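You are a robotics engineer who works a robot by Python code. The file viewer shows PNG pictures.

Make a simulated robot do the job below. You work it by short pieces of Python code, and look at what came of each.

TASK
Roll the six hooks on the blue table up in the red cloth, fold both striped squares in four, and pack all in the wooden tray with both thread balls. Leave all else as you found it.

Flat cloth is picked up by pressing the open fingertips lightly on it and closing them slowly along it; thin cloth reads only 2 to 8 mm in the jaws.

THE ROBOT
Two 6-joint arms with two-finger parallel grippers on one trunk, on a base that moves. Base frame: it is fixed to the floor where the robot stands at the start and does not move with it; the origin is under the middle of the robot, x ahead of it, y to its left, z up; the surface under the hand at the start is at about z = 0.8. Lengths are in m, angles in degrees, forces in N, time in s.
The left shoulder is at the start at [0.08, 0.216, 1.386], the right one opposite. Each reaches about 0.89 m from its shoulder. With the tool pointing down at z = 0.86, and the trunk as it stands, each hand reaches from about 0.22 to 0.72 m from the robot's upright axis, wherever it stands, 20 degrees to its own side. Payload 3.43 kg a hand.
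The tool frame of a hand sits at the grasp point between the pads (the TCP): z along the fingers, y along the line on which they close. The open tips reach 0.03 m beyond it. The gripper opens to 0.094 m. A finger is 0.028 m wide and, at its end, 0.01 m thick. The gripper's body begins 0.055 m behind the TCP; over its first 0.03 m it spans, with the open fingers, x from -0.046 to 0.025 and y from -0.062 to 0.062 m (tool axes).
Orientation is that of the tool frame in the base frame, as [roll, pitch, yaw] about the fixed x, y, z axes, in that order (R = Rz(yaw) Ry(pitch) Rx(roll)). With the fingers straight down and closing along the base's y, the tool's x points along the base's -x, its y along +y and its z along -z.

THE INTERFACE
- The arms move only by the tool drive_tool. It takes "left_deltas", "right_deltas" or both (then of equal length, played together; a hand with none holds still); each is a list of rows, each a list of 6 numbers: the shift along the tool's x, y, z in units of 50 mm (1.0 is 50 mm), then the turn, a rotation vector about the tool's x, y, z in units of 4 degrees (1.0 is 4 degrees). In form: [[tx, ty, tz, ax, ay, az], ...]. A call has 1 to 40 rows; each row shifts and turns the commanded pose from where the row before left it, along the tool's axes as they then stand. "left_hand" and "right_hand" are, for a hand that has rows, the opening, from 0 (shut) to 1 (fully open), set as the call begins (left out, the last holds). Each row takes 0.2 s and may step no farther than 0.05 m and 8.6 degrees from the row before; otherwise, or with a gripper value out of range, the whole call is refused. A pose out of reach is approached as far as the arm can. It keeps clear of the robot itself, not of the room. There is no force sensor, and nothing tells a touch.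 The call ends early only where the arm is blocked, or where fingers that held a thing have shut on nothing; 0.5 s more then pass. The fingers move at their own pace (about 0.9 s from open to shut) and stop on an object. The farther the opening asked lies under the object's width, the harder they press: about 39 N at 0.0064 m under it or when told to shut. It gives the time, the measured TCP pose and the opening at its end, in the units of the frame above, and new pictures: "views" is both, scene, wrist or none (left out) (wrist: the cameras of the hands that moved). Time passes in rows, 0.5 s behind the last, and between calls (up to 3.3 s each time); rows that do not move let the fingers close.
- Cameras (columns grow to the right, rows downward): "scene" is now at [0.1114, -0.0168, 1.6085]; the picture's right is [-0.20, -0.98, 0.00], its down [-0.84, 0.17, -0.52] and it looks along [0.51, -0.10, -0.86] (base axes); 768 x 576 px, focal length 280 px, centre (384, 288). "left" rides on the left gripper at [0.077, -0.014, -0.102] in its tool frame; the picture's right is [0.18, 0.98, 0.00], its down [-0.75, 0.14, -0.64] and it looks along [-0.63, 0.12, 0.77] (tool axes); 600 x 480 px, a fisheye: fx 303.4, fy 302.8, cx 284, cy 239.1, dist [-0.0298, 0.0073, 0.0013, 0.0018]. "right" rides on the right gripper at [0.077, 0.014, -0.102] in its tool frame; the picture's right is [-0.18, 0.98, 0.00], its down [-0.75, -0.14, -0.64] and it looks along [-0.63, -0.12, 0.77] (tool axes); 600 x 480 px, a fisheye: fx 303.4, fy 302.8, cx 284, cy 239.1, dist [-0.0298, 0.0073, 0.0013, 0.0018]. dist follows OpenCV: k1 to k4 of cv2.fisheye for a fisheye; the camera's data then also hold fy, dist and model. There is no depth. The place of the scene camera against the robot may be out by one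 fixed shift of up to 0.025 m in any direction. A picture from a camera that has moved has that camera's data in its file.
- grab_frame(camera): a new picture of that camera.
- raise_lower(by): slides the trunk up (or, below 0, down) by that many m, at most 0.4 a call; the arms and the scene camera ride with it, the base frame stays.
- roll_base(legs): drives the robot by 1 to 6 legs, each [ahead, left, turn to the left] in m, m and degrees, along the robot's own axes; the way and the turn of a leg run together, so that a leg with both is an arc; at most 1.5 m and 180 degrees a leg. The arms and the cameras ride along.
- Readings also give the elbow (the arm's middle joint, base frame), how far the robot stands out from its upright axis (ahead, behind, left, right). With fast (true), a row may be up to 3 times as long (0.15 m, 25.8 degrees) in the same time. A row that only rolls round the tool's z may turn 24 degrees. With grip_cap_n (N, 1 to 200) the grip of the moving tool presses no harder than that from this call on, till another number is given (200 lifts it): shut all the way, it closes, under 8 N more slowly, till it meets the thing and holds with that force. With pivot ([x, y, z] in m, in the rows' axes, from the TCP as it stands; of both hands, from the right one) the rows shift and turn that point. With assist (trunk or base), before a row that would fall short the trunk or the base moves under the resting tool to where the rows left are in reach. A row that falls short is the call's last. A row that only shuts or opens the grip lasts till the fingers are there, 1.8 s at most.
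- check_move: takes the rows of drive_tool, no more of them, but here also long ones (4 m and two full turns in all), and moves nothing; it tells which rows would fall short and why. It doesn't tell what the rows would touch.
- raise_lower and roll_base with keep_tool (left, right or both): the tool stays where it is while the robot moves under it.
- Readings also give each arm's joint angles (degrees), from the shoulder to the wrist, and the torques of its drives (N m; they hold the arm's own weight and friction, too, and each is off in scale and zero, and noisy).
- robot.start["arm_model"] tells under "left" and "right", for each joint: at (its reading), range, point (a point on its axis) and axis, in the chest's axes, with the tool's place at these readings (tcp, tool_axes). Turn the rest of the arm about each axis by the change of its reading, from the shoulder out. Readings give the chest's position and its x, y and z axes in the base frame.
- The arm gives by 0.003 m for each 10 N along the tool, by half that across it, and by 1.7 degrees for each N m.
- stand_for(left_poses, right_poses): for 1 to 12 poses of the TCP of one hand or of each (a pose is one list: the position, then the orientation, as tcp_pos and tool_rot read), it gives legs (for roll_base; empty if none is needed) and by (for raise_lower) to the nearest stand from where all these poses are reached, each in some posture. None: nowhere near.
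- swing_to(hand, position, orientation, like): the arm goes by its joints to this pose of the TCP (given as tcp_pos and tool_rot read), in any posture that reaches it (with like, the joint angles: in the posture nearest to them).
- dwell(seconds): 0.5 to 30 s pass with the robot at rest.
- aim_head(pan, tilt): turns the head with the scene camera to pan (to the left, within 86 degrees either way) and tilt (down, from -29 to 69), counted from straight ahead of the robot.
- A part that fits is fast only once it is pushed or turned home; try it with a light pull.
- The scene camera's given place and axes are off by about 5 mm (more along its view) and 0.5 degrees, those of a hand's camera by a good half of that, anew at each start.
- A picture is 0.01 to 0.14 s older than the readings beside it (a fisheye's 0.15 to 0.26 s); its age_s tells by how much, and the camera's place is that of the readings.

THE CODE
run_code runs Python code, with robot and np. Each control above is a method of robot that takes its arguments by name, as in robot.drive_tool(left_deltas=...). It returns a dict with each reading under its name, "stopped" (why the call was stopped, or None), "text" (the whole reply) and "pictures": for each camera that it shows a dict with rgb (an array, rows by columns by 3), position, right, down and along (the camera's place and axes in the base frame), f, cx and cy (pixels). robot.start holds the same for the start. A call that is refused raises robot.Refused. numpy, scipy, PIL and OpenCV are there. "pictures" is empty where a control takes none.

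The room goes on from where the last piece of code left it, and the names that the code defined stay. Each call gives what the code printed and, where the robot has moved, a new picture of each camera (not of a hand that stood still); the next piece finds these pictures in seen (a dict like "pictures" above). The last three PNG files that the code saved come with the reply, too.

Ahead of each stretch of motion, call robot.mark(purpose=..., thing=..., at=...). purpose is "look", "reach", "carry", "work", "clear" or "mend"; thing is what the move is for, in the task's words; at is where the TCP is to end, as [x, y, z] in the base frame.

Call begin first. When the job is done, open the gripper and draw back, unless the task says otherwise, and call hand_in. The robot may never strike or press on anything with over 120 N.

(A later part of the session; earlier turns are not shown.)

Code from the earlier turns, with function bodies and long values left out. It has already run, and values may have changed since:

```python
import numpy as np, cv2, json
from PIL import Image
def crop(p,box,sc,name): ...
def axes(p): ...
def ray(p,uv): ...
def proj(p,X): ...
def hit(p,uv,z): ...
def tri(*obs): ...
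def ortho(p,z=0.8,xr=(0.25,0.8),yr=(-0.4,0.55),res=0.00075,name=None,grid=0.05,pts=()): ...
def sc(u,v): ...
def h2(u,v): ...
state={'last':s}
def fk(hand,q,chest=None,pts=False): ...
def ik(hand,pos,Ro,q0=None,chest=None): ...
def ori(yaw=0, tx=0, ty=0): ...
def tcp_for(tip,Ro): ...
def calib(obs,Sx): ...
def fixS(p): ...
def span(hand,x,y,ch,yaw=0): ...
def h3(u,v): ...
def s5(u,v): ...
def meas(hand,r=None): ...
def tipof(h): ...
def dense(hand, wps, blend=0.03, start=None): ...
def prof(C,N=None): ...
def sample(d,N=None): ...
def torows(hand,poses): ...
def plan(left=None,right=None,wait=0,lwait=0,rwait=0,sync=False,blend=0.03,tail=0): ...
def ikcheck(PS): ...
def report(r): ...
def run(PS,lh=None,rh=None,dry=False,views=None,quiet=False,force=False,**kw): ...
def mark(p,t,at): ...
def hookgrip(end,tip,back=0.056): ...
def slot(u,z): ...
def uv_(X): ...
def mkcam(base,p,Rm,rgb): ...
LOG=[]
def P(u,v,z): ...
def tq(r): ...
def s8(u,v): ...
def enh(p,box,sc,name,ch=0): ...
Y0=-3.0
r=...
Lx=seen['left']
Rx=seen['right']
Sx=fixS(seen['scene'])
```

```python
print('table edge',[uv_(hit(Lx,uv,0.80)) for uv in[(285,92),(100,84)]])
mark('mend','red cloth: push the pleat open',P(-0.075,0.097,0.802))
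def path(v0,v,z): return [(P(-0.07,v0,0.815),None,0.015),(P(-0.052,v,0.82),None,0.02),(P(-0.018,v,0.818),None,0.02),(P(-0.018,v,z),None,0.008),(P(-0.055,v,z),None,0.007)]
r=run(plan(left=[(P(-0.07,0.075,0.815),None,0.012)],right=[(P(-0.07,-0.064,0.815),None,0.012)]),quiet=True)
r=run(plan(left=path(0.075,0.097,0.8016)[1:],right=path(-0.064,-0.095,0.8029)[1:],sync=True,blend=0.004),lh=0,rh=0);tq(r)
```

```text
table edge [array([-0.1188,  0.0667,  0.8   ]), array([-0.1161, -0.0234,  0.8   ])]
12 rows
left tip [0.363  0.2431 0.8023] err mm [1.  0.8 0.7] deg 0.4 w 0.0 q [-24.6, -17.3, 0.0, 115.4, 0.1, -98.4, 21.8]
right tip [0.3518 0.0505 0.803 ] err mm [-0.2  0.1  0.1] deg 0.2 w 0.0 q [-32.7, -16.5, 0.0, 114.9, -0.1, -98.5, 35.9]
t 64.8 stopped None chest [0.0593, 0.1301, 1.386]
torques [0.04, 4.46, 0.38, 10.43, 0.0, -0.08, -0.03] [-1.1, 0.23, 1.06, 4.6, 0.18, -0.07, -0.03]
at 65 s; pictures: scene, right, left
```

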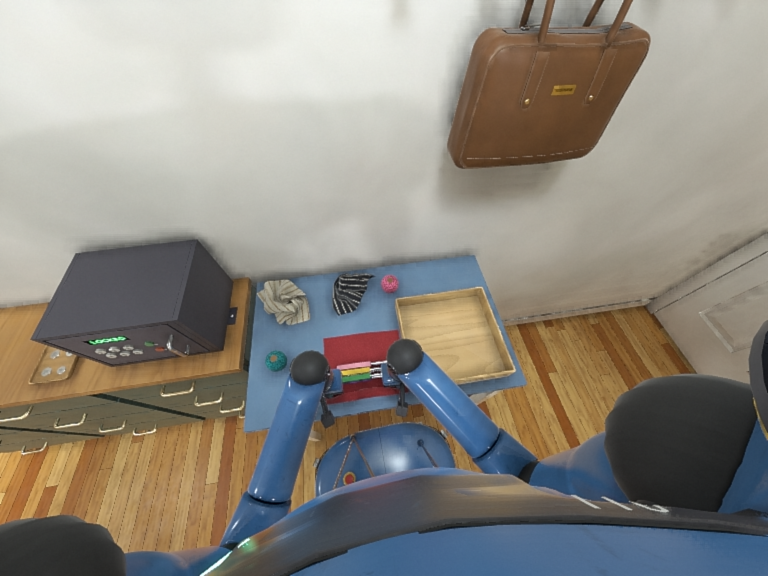

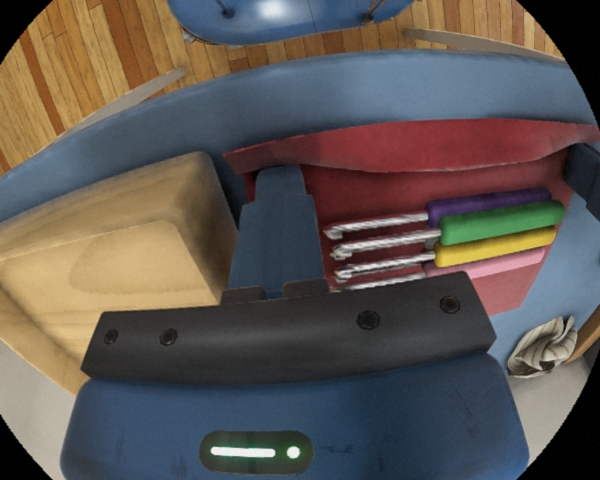

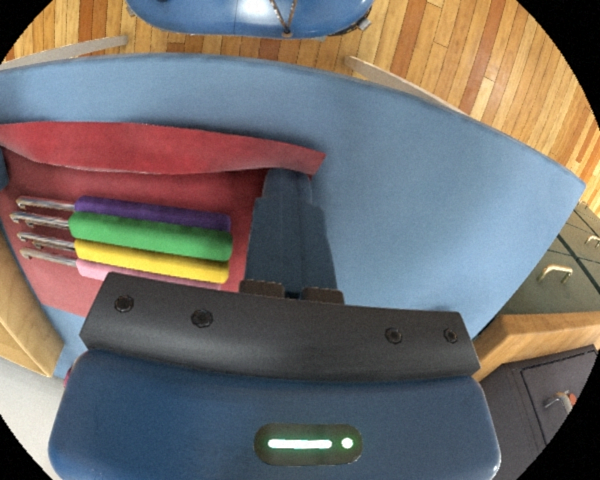

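```python
LOG.append(dict(seen));Lx=seen['left'];Rx=seen['right']
crop(Lx,(0,100,340,230),4,'a.png');crop(Rx,(200,100,600,230),3.5,'b.png')
X,e=tri((Lx,(326,153)),(Rx,(598,124)));print(uv_(X),e)
print([uv_(hit(Lx,uv,0.802)) for uv in[(326,153),(250,137),(150,124),(50,121)]],[uv_(hit(Lx,uv,0.808)) for uv in[(250,170),(150,173),(50,165)]])
```

```text
[-0.0851  0.111   0.8129] [0.002119885220012765, 0.0021198852200125917]
[array([-0.0785,  0.1138,  0.802 ]), array([-0.0799,  0.0773,  0.802 ]), array([-0.0811,  0.028 ,  0.802 ]), array([-0.0814, -0.0369,  0.802 ])] [array([-0.0657,  0.0799,  0.808 ]), array([-0.0572,  0.0299,  0.808 ]), array([-0.0567, -0.0373,  0.808 ])]
at 65 s; pictures: a.png, b.png
```

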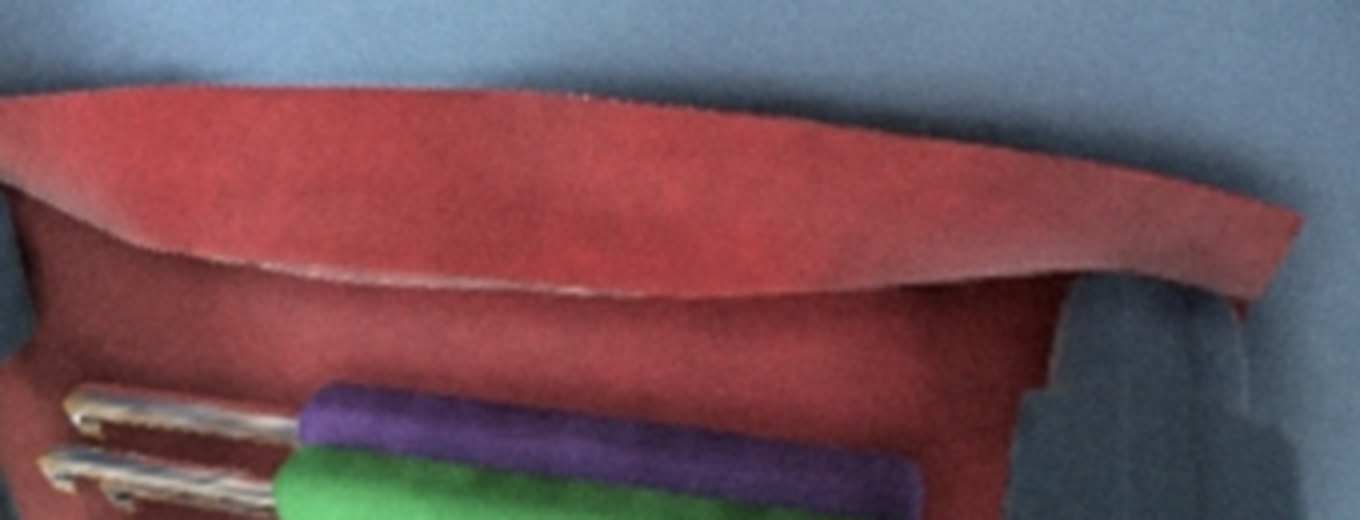

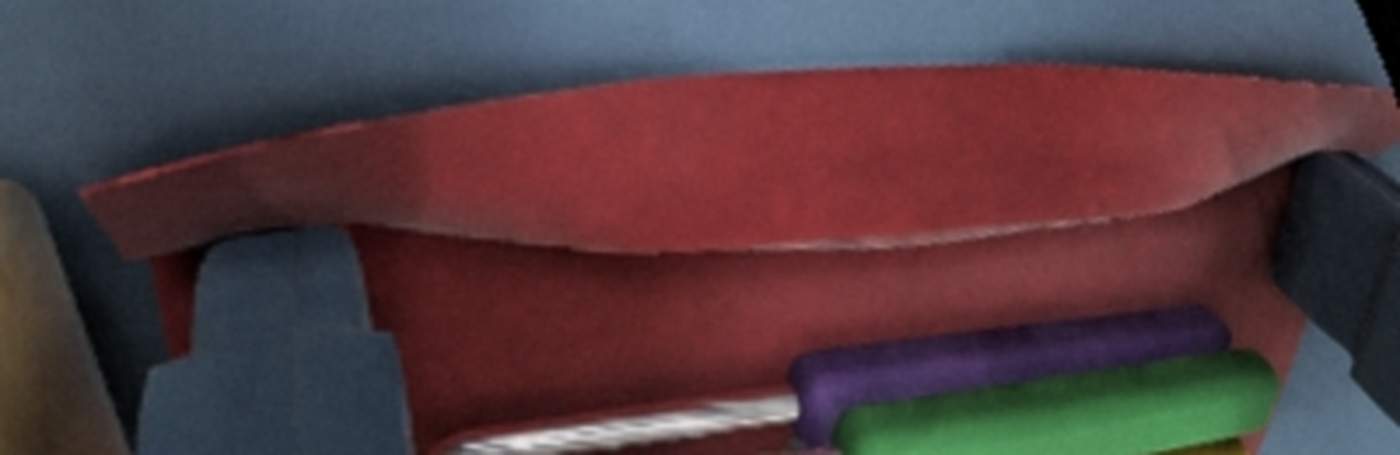

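```python
mark('mend','red cloth: push the pleat open',P(-0.087,0.097,0.802))
r=run(plan(left=[(P(-0.087,0.097,0.8016),None,0.007)],right=[(P(-0.087,-0.095,0.8025),None,0.007)],sync=True));tq(r)
```

```text
6 rows
left tip [0.3306 0.2442 0.8024] err mm [0.5 0.1 0.8] deg 0.3 w 0.0 q [-27.9, -22.0, 0.0, 118.9, 0.0, -97.2, 25.0]
right tip [0.32   0.0519 0.8021] err mm [-0.1 -0.2 -0.4] deg 0.2 w 0.0 q [-37.4, -20.5, 0.0, 117.8, -0.1, -97.3, 40.5]
t 66.3 stopped None chest [0.059, 0.1301, 1.386]
torques [-0.03, 2.02, 0.37, 10.74, 0.02, 0.01, 0.02] [-1.13, -0.44, 1.04, 5.05, 0.21, 0.08, -0.01]
at 66 s; pictures: scene, right, left
```

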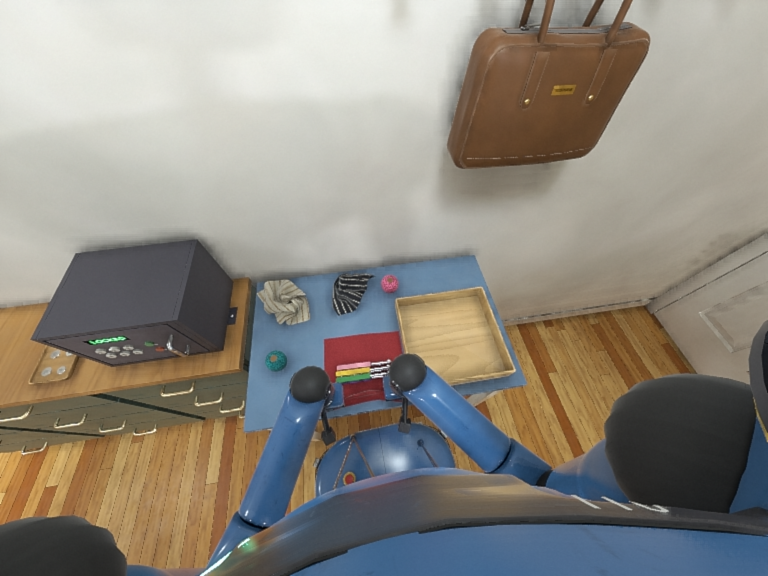

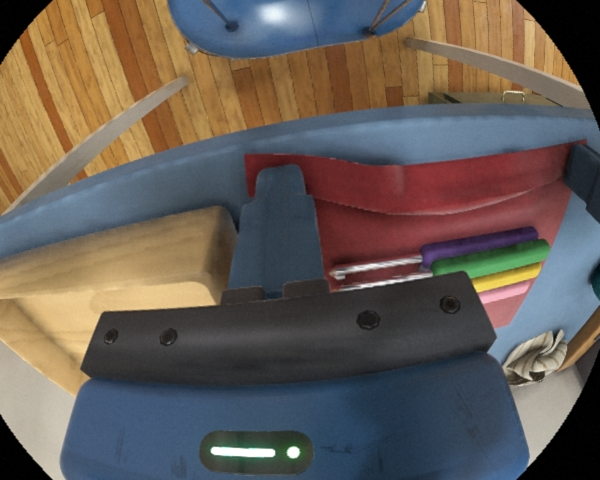

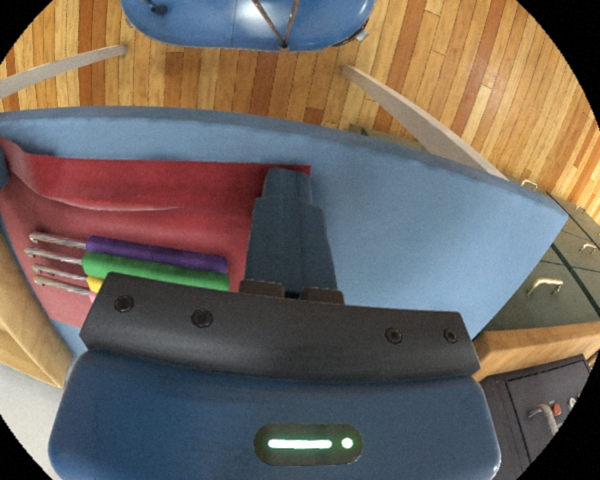

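```python
LOG.append(dict(seen));Lx=seen['left'];Rx=seen['right']
crop(Lx,(0,120,340,300),4,'a.png');crop(Rx,(220,120,600,300),3.6,'b.png')
print([uv_(hit(Lx,uv,0.802)) for uv in[(310,166),(260,164),(200,162),(130,160),(60,158),(28,154)]])
print([uv_(hit(Rx,uv,0.802)) for uv in[(246,155),(310,155),(350,162),(400,165),(500,155),(585,140)]])
print('purple',uv_(hit(Lx,(87,244),0.807)),uv_(hit(Rx,(421,259),0.807)),'green',uv_(hit(Lx,(84,263),0.819)))
Sx=fixS(seen['scene']);ortho(Sx,z=0.803,name='c.png',xr=(0.27,0.56),yr=(-0.02,0.3),res=0.0004)
```

```text
[array([-0.1025,  0.1073,  0.802 ]), array([-0.0991,  0.0834,  0.802 ]), array([-0.0958,  0.0539,  0.802 ]), array([-0.0927,  0.0151,  0.802 ]), array([-0.0909, -0.0341,  0.802 ]), array([-0.0926, -0.0623,  0.802 ])]
[array([-0.1102, -0.1095,  0.802 ]), array([-0.1044, -0.0796,  0.802 ]), array([-0.0976, -0.0607,  0.802 ]), array([-0.0925, -0.0347,  0.802 ]), array([-0.0935,  0.0298,  0.802 ]), array([-0.103 ,  0.1128,  0.802 ])]
purple [-0.0311 -0.024   0.807 ] [-0.027  -0.0186  0.807 ] green [-0.0256 -0.0218  0.819 ]
at 66 s; pictures: a.png, b.png, c.png
```

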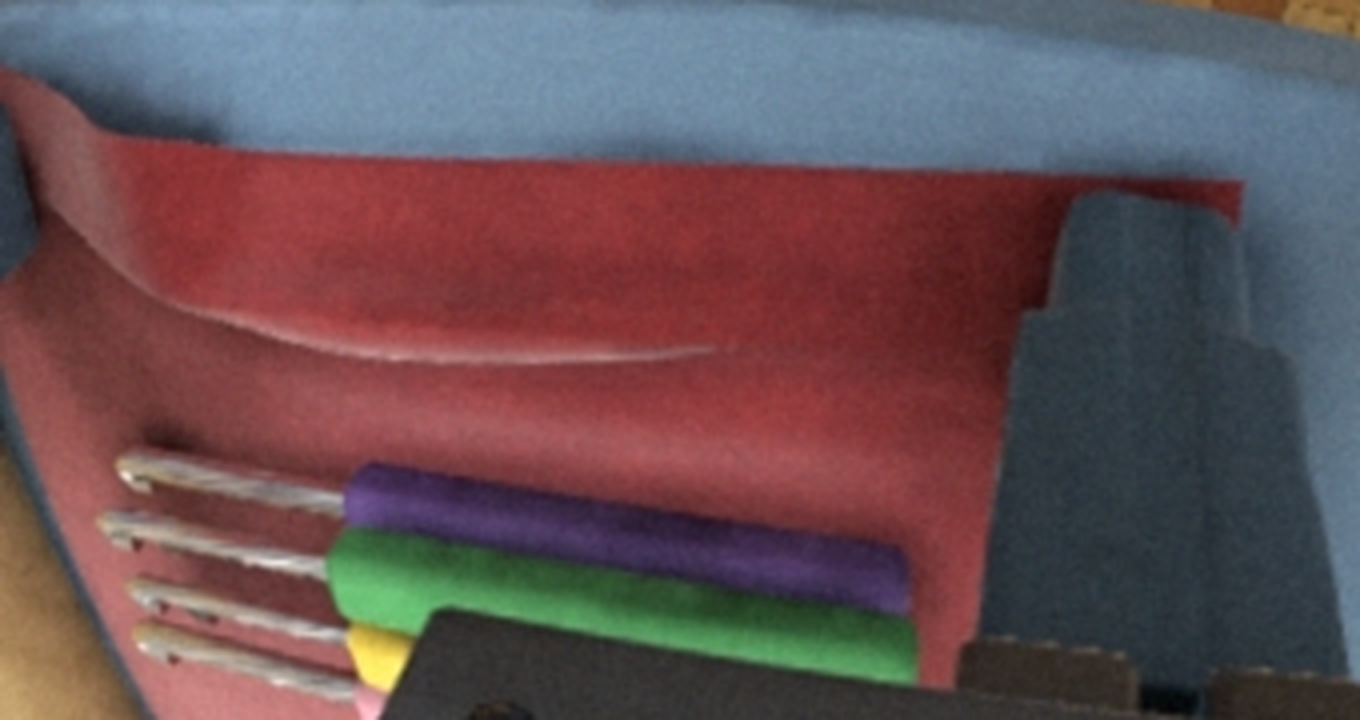

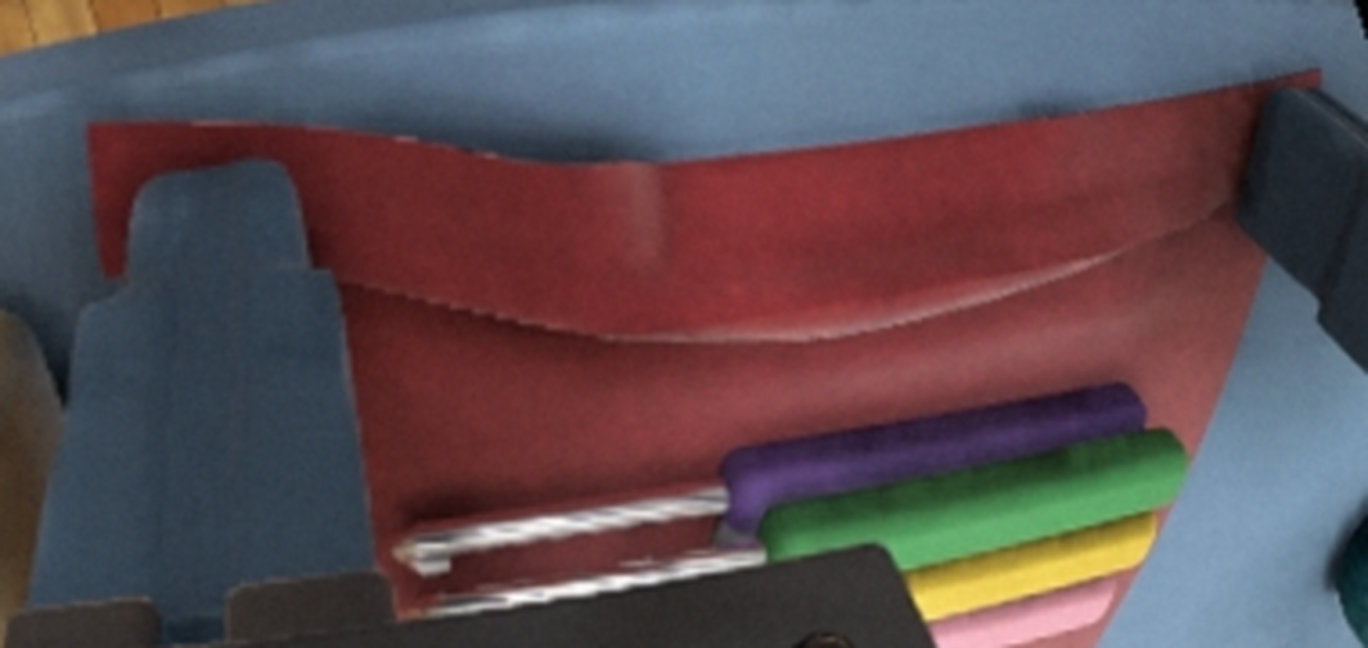

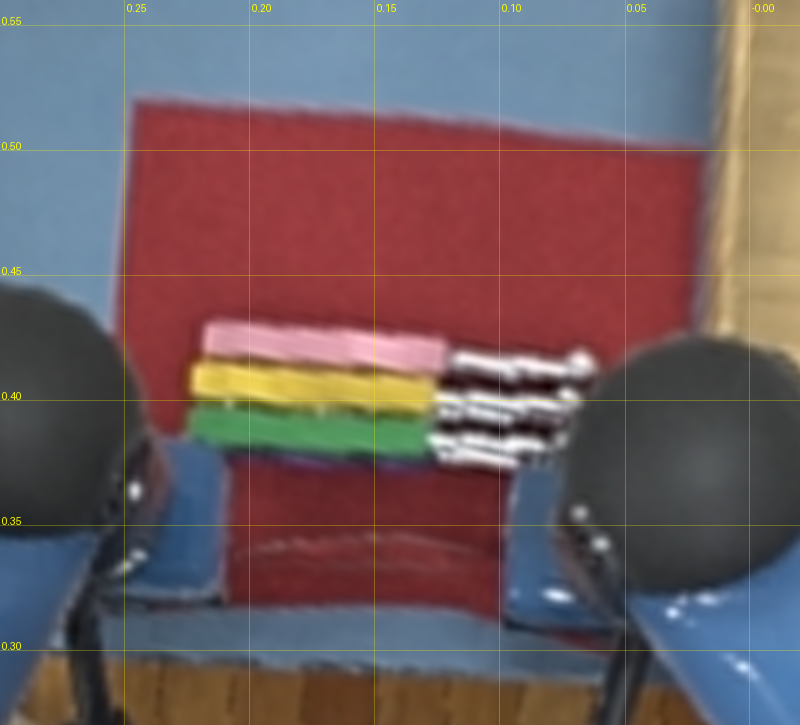

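```python
mark('reach','near edge of the red cloth',P(-0.103,0.075,0.81))
r=run(plan(left=[(P(-0.087,0.097,0.822),None,0.012),(P(-0.103,0.076,0.822),None,0.02),(P(-0.103,0.076,0.810),None,0.012)],
           right=[(P(-0.087,-0.095,0.822),None,0.012),(P(-0.104,-0.070,0.822),None,0.02),(P(-0.104,-0.070,0.812),None,0.012)],sync=True,blend=0.008),lh=0.018,rh=0.018)
```

```text
5 rows
left tip [0.3139 0.2244 0.811 ] err mm [0.9 0.4 1. ] deg 0.3 w 0.0179 q [-34.7, -22.7, 0.0, 120.9, 0.1, -98.5, 31.9]
right tip [0.3042 0.0781 0.8117] err mm [-0.2  0.1 -0.3] deg 0.2 w 0.0179 q [-44.9, -19.6, 0.0, 118.9, -0.1, -99.3, 48.1]
t 67.8 stopped None chest [0.0594, 0.13, 1.386]
at 68 s; pictures: scene, right, left
```

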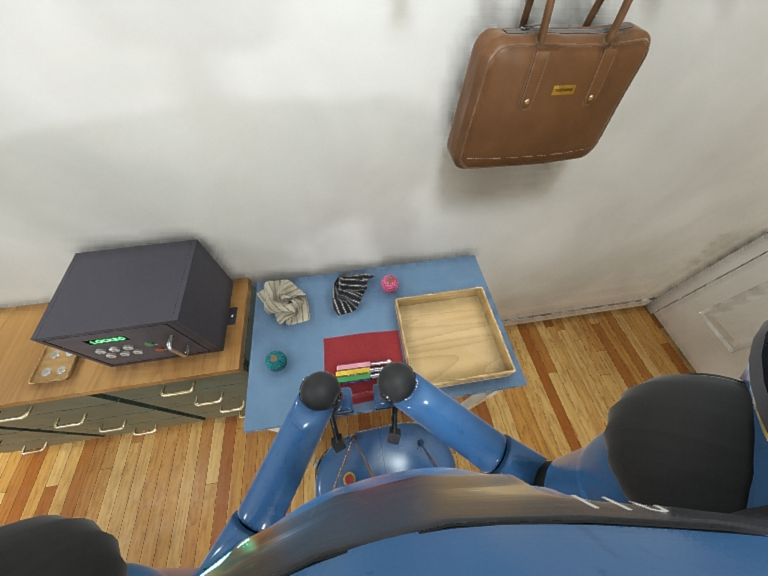

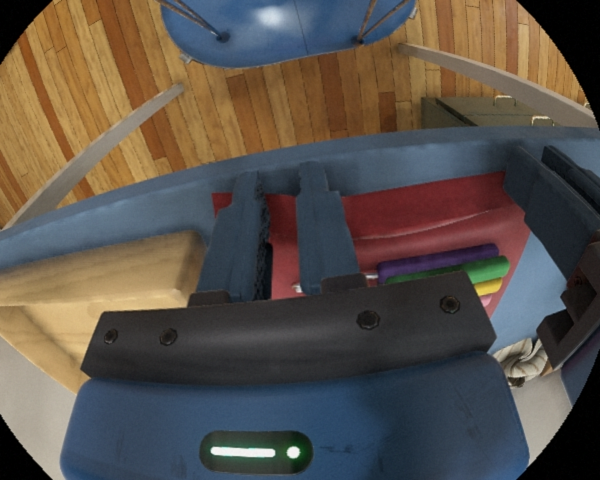

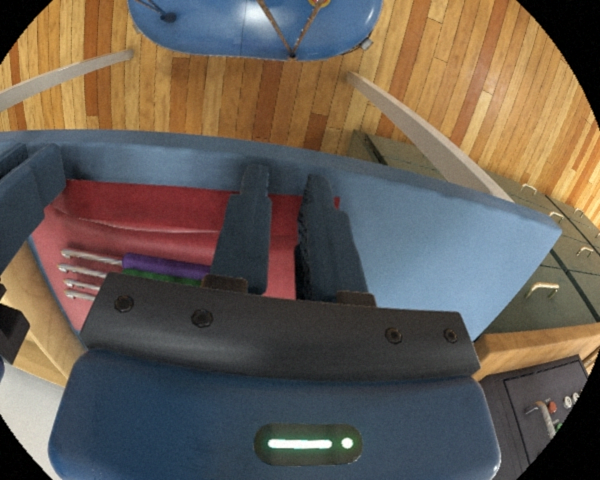

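```python
LOG.append(dict(seen));Lx=seen['left'];Rx=seen['right']
eL=uv_(hit(Lx,(285,195),0.802));eR=uv_(hit(Rx,(283,194),0.802));print(eL,eR)
uL=eL[0]+0.010-0.014-0.0007;uR=eR[0]+0.011-0.014
mark('work','red cloth: pinch the near edge',P(uL,0.072,0.80))
r=run(plan(left=[(P(uL,0.076,0.7987),None,0.008)],right=[(P(uR,-0.070,0.7997),None,0.008)],sync=True));tq(r)
r=run(plan(left=[(P(uL,0.072,0.7987),None,0.002)],right=[(P(uR,-0.066,0.7997),None,0.002)],sync=True,tail=3),lh=0,rh=0,grip_cap_n=15);tq(r)
```

```text
[-0.0944  0.0789  0.802 ] [-0.0966 -0.0721  0.802 ]
3 rows
left tip [0.3175 0.2236 0.8011] err mm [ 0.5 -0.   2.4] deg 0.2 w 0.0179 q [-34.3, -22.1, 0.0, 118.7, 0.0, -96.7, 31.5]
right tip [0.3084 0.0783 0.8013] err mm [-0.4  0.5  1.6] deg 0.2 w 0.0179 q [-44.1, -19.1, 0.0, 116.6, -0.1, -97.4, 47.3]
t 68.8 stopped None chest [0.0581, 0.1302, 1.3862]
torques [-0.25, 1.59, 0.38, 8.67, 0.04, -0.05, -0.02] [-1.08, -0.69, 1.39, 3.24, -0.19, 0.24, 0.03]
7 rows
left tip [0.318  0.2205 0.8011] err mm [1.1 0.9 2.4] deg 0.2 w 0.0017 q [-34.9, -22.0, 0.0, 118.6, 0.0, -96.6, 32.0]
right tip [0.3092 0.0823 0.8013] err mm [-0.   0.5  1.6] deg 0.4 w 0.0017 q [-44.9, -18.6, 0.0, 116.2, -0.3, -97.6, 48.0]
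t 71.4 stopped None chest [0.0588, 0.1299, 1.386]
torques [-0.12, 1.6, 0.36, 9.21, 0.11, 0.07, 0.01] [-1.92, -1.3, 0.55, 3.1, 0.5, 0.08, 0.06]
at 71 s; pictures: scene, right, left
```

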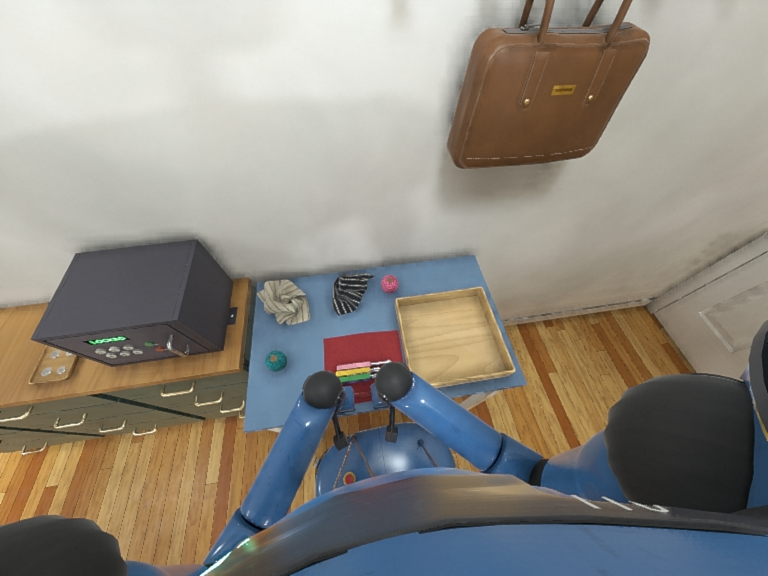

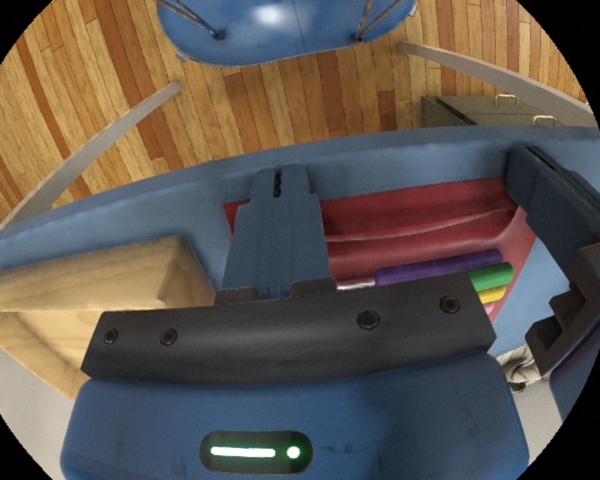

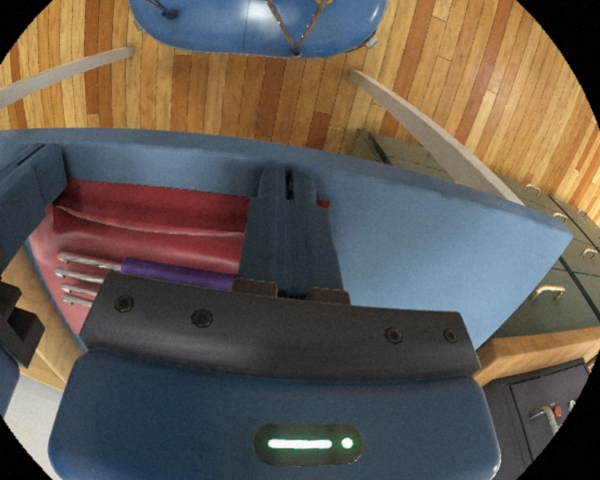

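```python
arc=[(-0.096,0.822,0),(-0.082,0.846,0),(-0.058,0.862,0),(-0.03,0.866,0),(-0.006,0.856,3),(0.006,0.843,7),(0.008,0.835,9)]
mark('work','red cloth: roll the near edge over the hooks',P(-0.006,0.072,0.835))
r=run(plan(left=[(P(u-0.014,0.072,z),ori(Y0,t),0.014) for u,z,t in arc],right=[(P(u-0.013,-0.066,z),ori(Y0,t),0.014) for u,z,t in arc],sync=True))
```

```text
13 rows
left tip [0.4109 0.2155 0.8361] err mm [1.2 0.9 1.1] deg 0.3 w 0.0017 q [-22.7, -2.9, 0.0, 107.8, 4.1, -113.2, 21.0]
right tip [0.4037 0.0769 0.8342] err mm [ 0.3  0.  -0.8] deg 0.1 w 0.0017 q [-28.3, -1.8, 0.0, 106.3, 4.7, -112.4, 32.8]
t 74.5 stopped None chest [0.0594, 0.1301, 1.386]
at 75 s; pictures: scene, right, left
```

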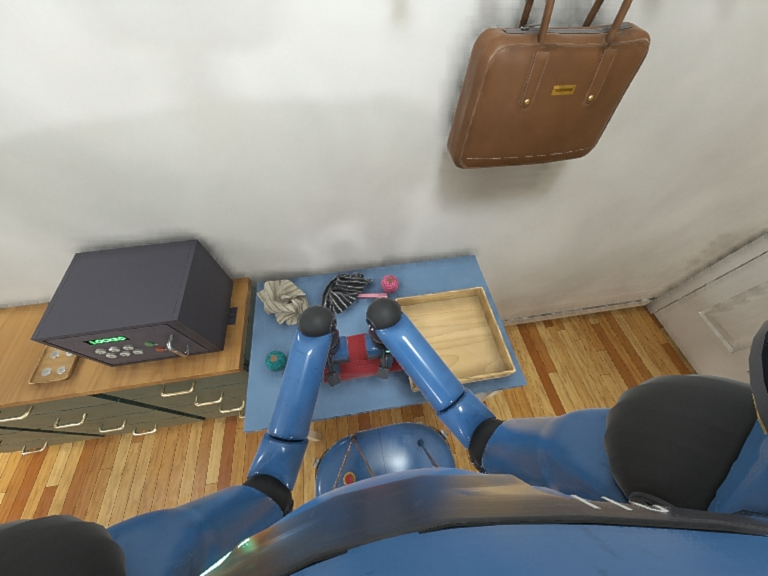

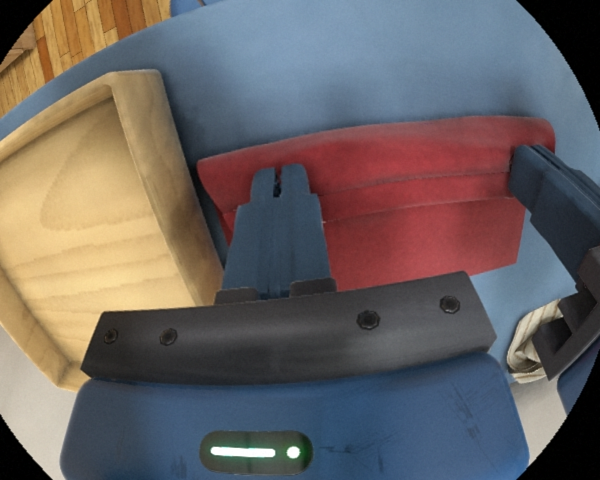

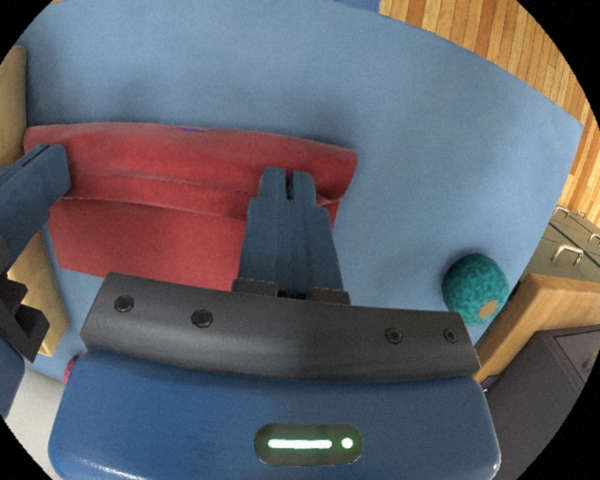

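```python
LOG.append(dict(seen));Lx=seen['left'];Rx=seen['right'];Sx=fixS(seen['scene'])
crop(Lx,(0,100,380,300),3.7,'a.png');crop(Rx,(180,90,600,300),3.3,'b.png');crop(Sx,(240,250,450,420),6,'c.png')
print(state['last']['text'])
```

```text
t: 74.5
left_tcp_pos: [0.4157, 0.2156, 0.8657]
left_tool_rot: [-179.3, -9.1, 177.0]
left_grip_width: 0.0017
left_joint angles: [-22.7, -2.9, 0.0, 107.8, 4.1, -113.2, 21.0]
left_joint torques: [-0.3, 8.79, 0.39, 10.68, -0.05, -0.04, 0.05]
left_elbow: [0.156, 0.339, 1.022]
right_tcp_pos: [0.4085, 0.0769, 0.8638]
right_tool_rot: [-179.5, -9.1, 176.9]
right_grip_width: 0.0017
right_joint angles: [-28.3, -1.8, 0.0, 106.3, 4.7, -112.4, 32.8]
right_joint torques: [-1.9, 3.5, 0.73, 4.24, 0.12, -0.05, -0.04]
right_elbow: [0.162, -0.073, 1.023]
left joints allow a turn about the tool's z of: [190.0, -150.0]
right joints allow a turn about the tool's z of: [140.0, -200.0]
trunk travel left (down, up): [-0.718, 0.122]
robot x, y, heading: [0.0584, 0.1315, -0.1]
stands out: [0.44, 0.39, 0.36, 0.36]
chest position: [0.0594, 0.1301, 1.386]
chest axes: [[1.0, 0.0, -0.0001], [0.0, 1.0, 0.0], [0.0001, 0.0, 1.0]]
head pan, tilt: [-11.7, 58.9]
at 75 s; pictures: a.png, b.png, c.png
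```

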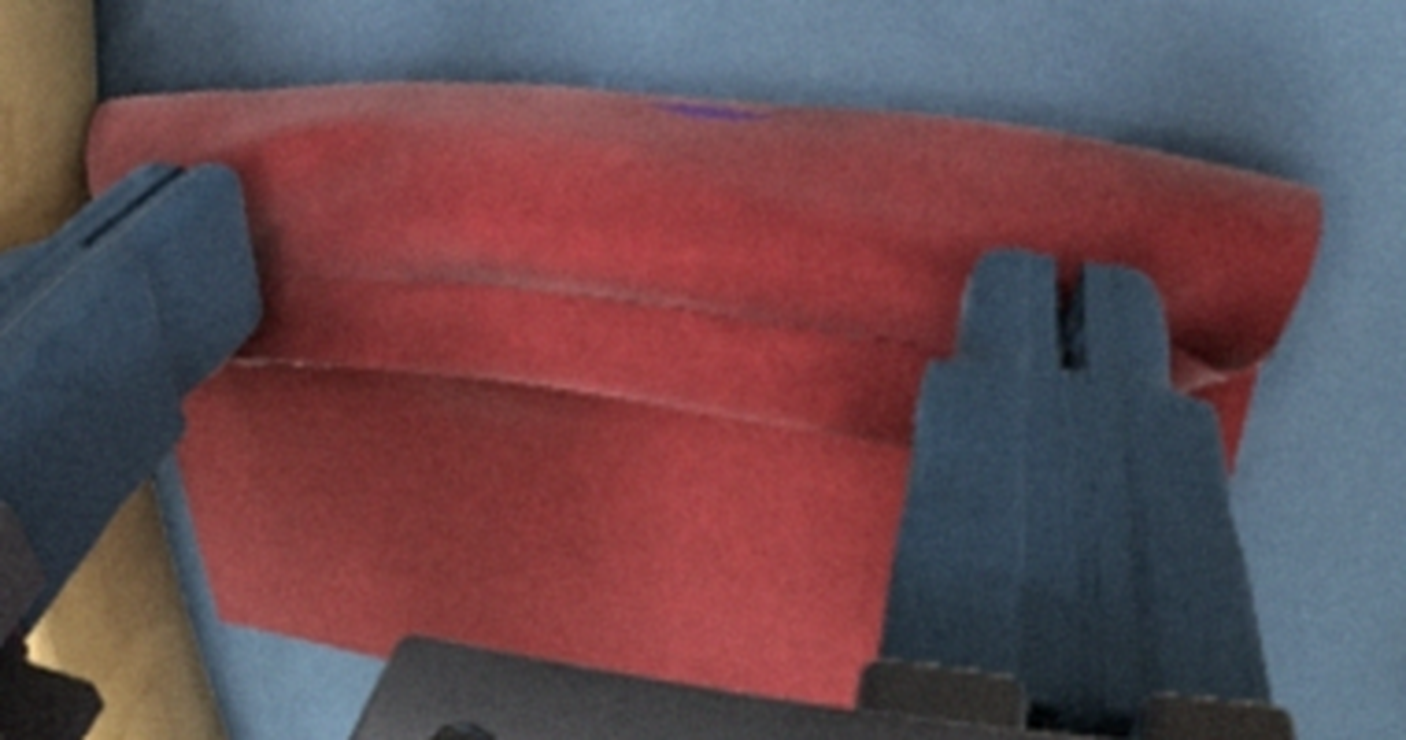

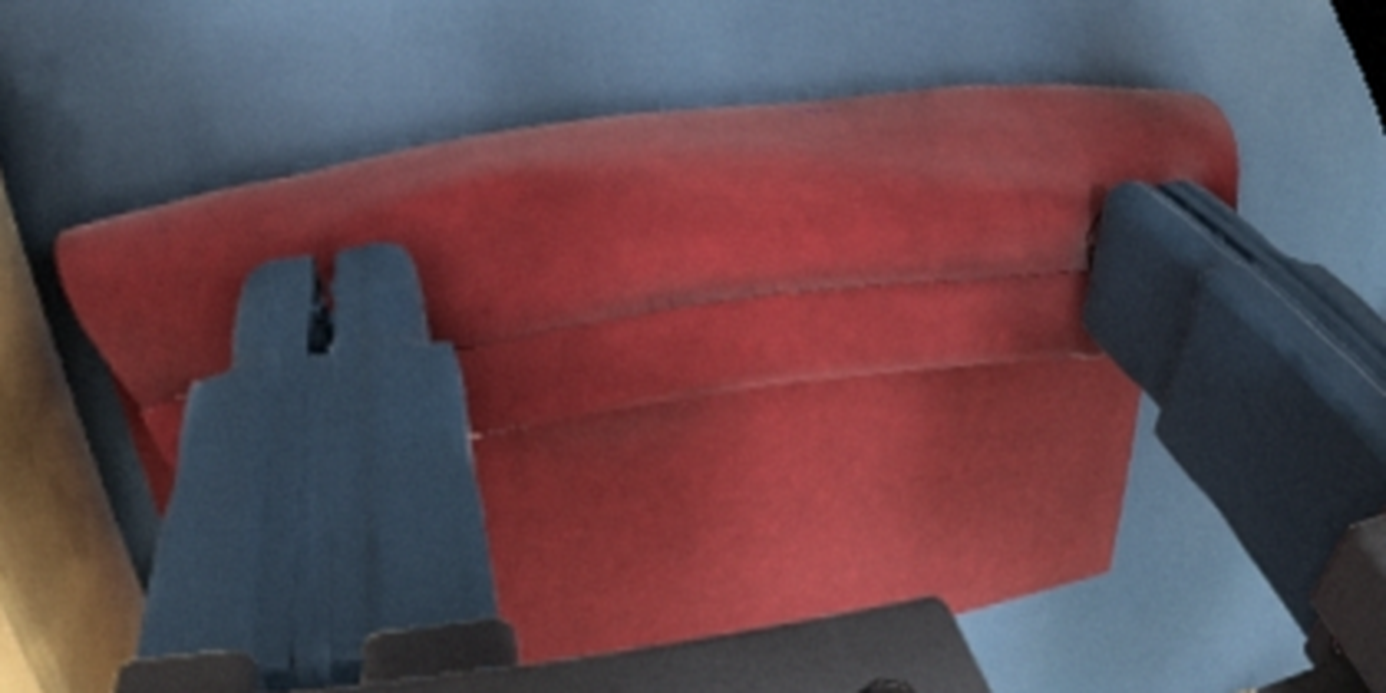

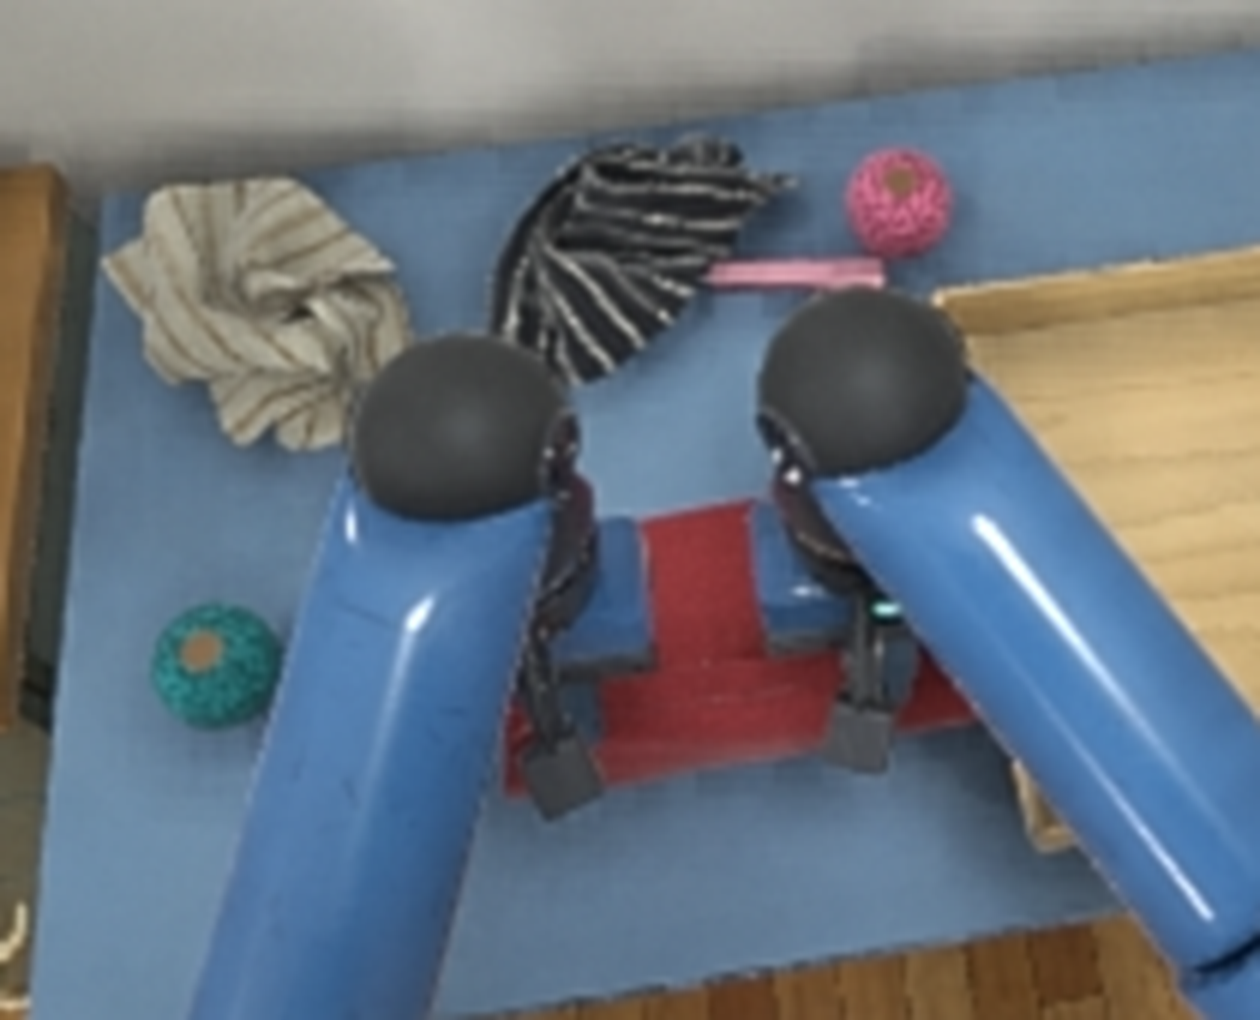

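```python
A=LOG[-2]['scene']['rgb'].astype(float);B=LOG[-1]['scene']['rgb'].astype(float)
d=cv2.GaussianBlur(np.abs(A-B).max(2),(0,0),0.8)
Image.fromarray(np.clip(d*4,0,255).astype(np.uint8)).resize((1536,1152)).save('a.png')
print('fold line',[uv_(hit(Lx,uv,0.812)) for uv in[(30,127),(100,123),(190,127),(280,135),(356,152)]])
print('far corners',uv_(hit(Lx,(59,268),0.801)),uv_(hit(Rx,(516,262),0.801)))
print('pink',[hit(Sx,(240+u/6-.4,250+v/6-.4),0.808) for u,v in[(705,273),(885,273)]])
```

```text
fold line [array([-0.0222, -0.1103,  0.812 ]), array([-0.025 , -0.0448,  0.812 ]), array([-0.0261,  0.0159,  0.812 ]), array([-0.0285,  0.0669,  0.812 ]), array([-0.0276,  0.1114,  0.812 ])]
far corners [ 0.1095 -0.1145  0.801 ] [0.0991 0.1233 0.801 ]
pink [array([0.6474, 0.1232, 0.808 ]), array([0.6273, 0.0263, 0.808 ])]
at 75 s; pictures: a.png
```

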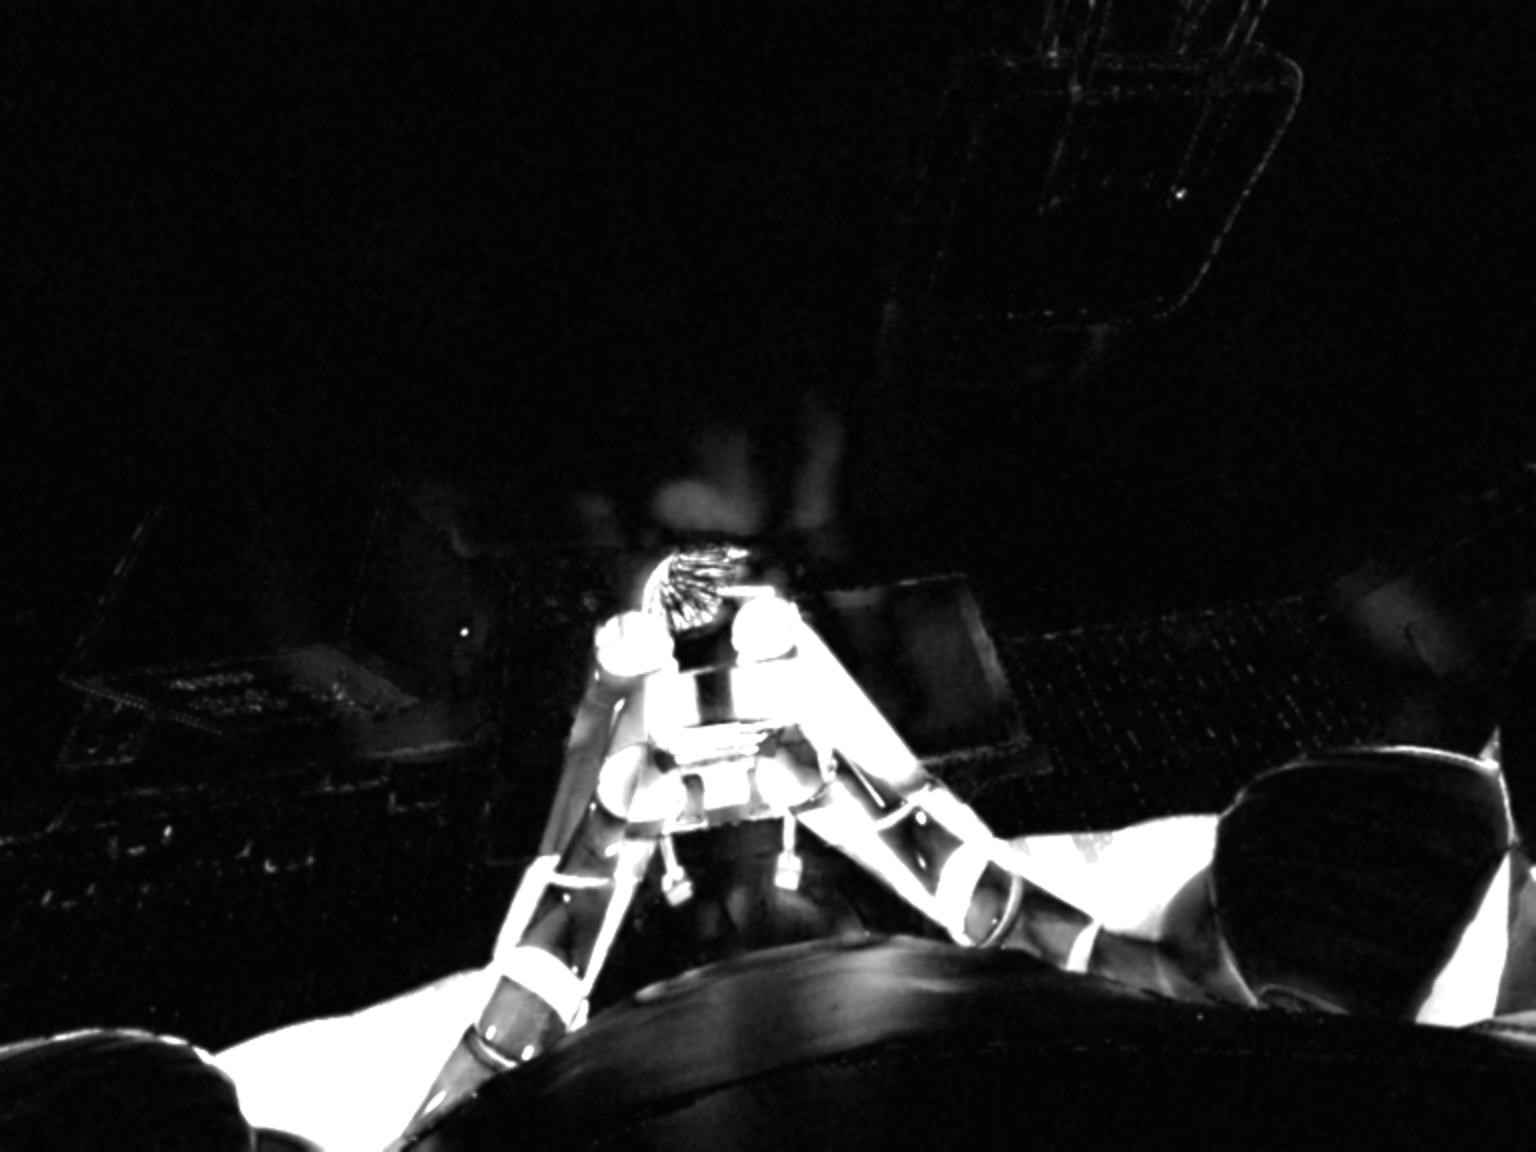

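```python
arc=[(0.003,0.85,5),(-0.012,0.862,0),(-0.04,0.868,0),(-0.07,0.852,0),(-0.092,0.828,0),(-0.099,0.808,0)]
mark('mend','red cloth: fold the flap back to put the pink hook in',P(-0.113,0.072,0.808))
r=run(plan(left=[(P(u-0.014,0.072,z),ori(Y0,t),0.014) for u,z,t in arc],right=[(P(u-0.013,-0.066,z),ori(Y0,t),0.014) for u,z,t in arc],sync=True))
LOG.append({k:robot.grab_frame(camera=k)['pictures'][k] for k in('scene','left','right')})
crop(LOG[-1]['scene'],(280,255,440,420),6,'a.png')
```

```text
12 rows
left tip [0.3029 0.2209 0.8091] err mm [0.  0.5 1.1] deg 0.2 w 0.0017 q [-37.2, -23.9, 0.0, 121.4, 0.1, -97.6, 34.2]
right tip [0.2964 0.0828 0.8072] err mm [-0.3  0.4 -0.8] deg 0.1 w 0.0017 q [-47.0, -20.0, 0.0, 118.3, 0.0, -98.4, 50.0]
t 77.5 stopped None chest [0.0593, 0.1301, 1.386]
at 78 s; pictures: scene, right, left, a.png
```

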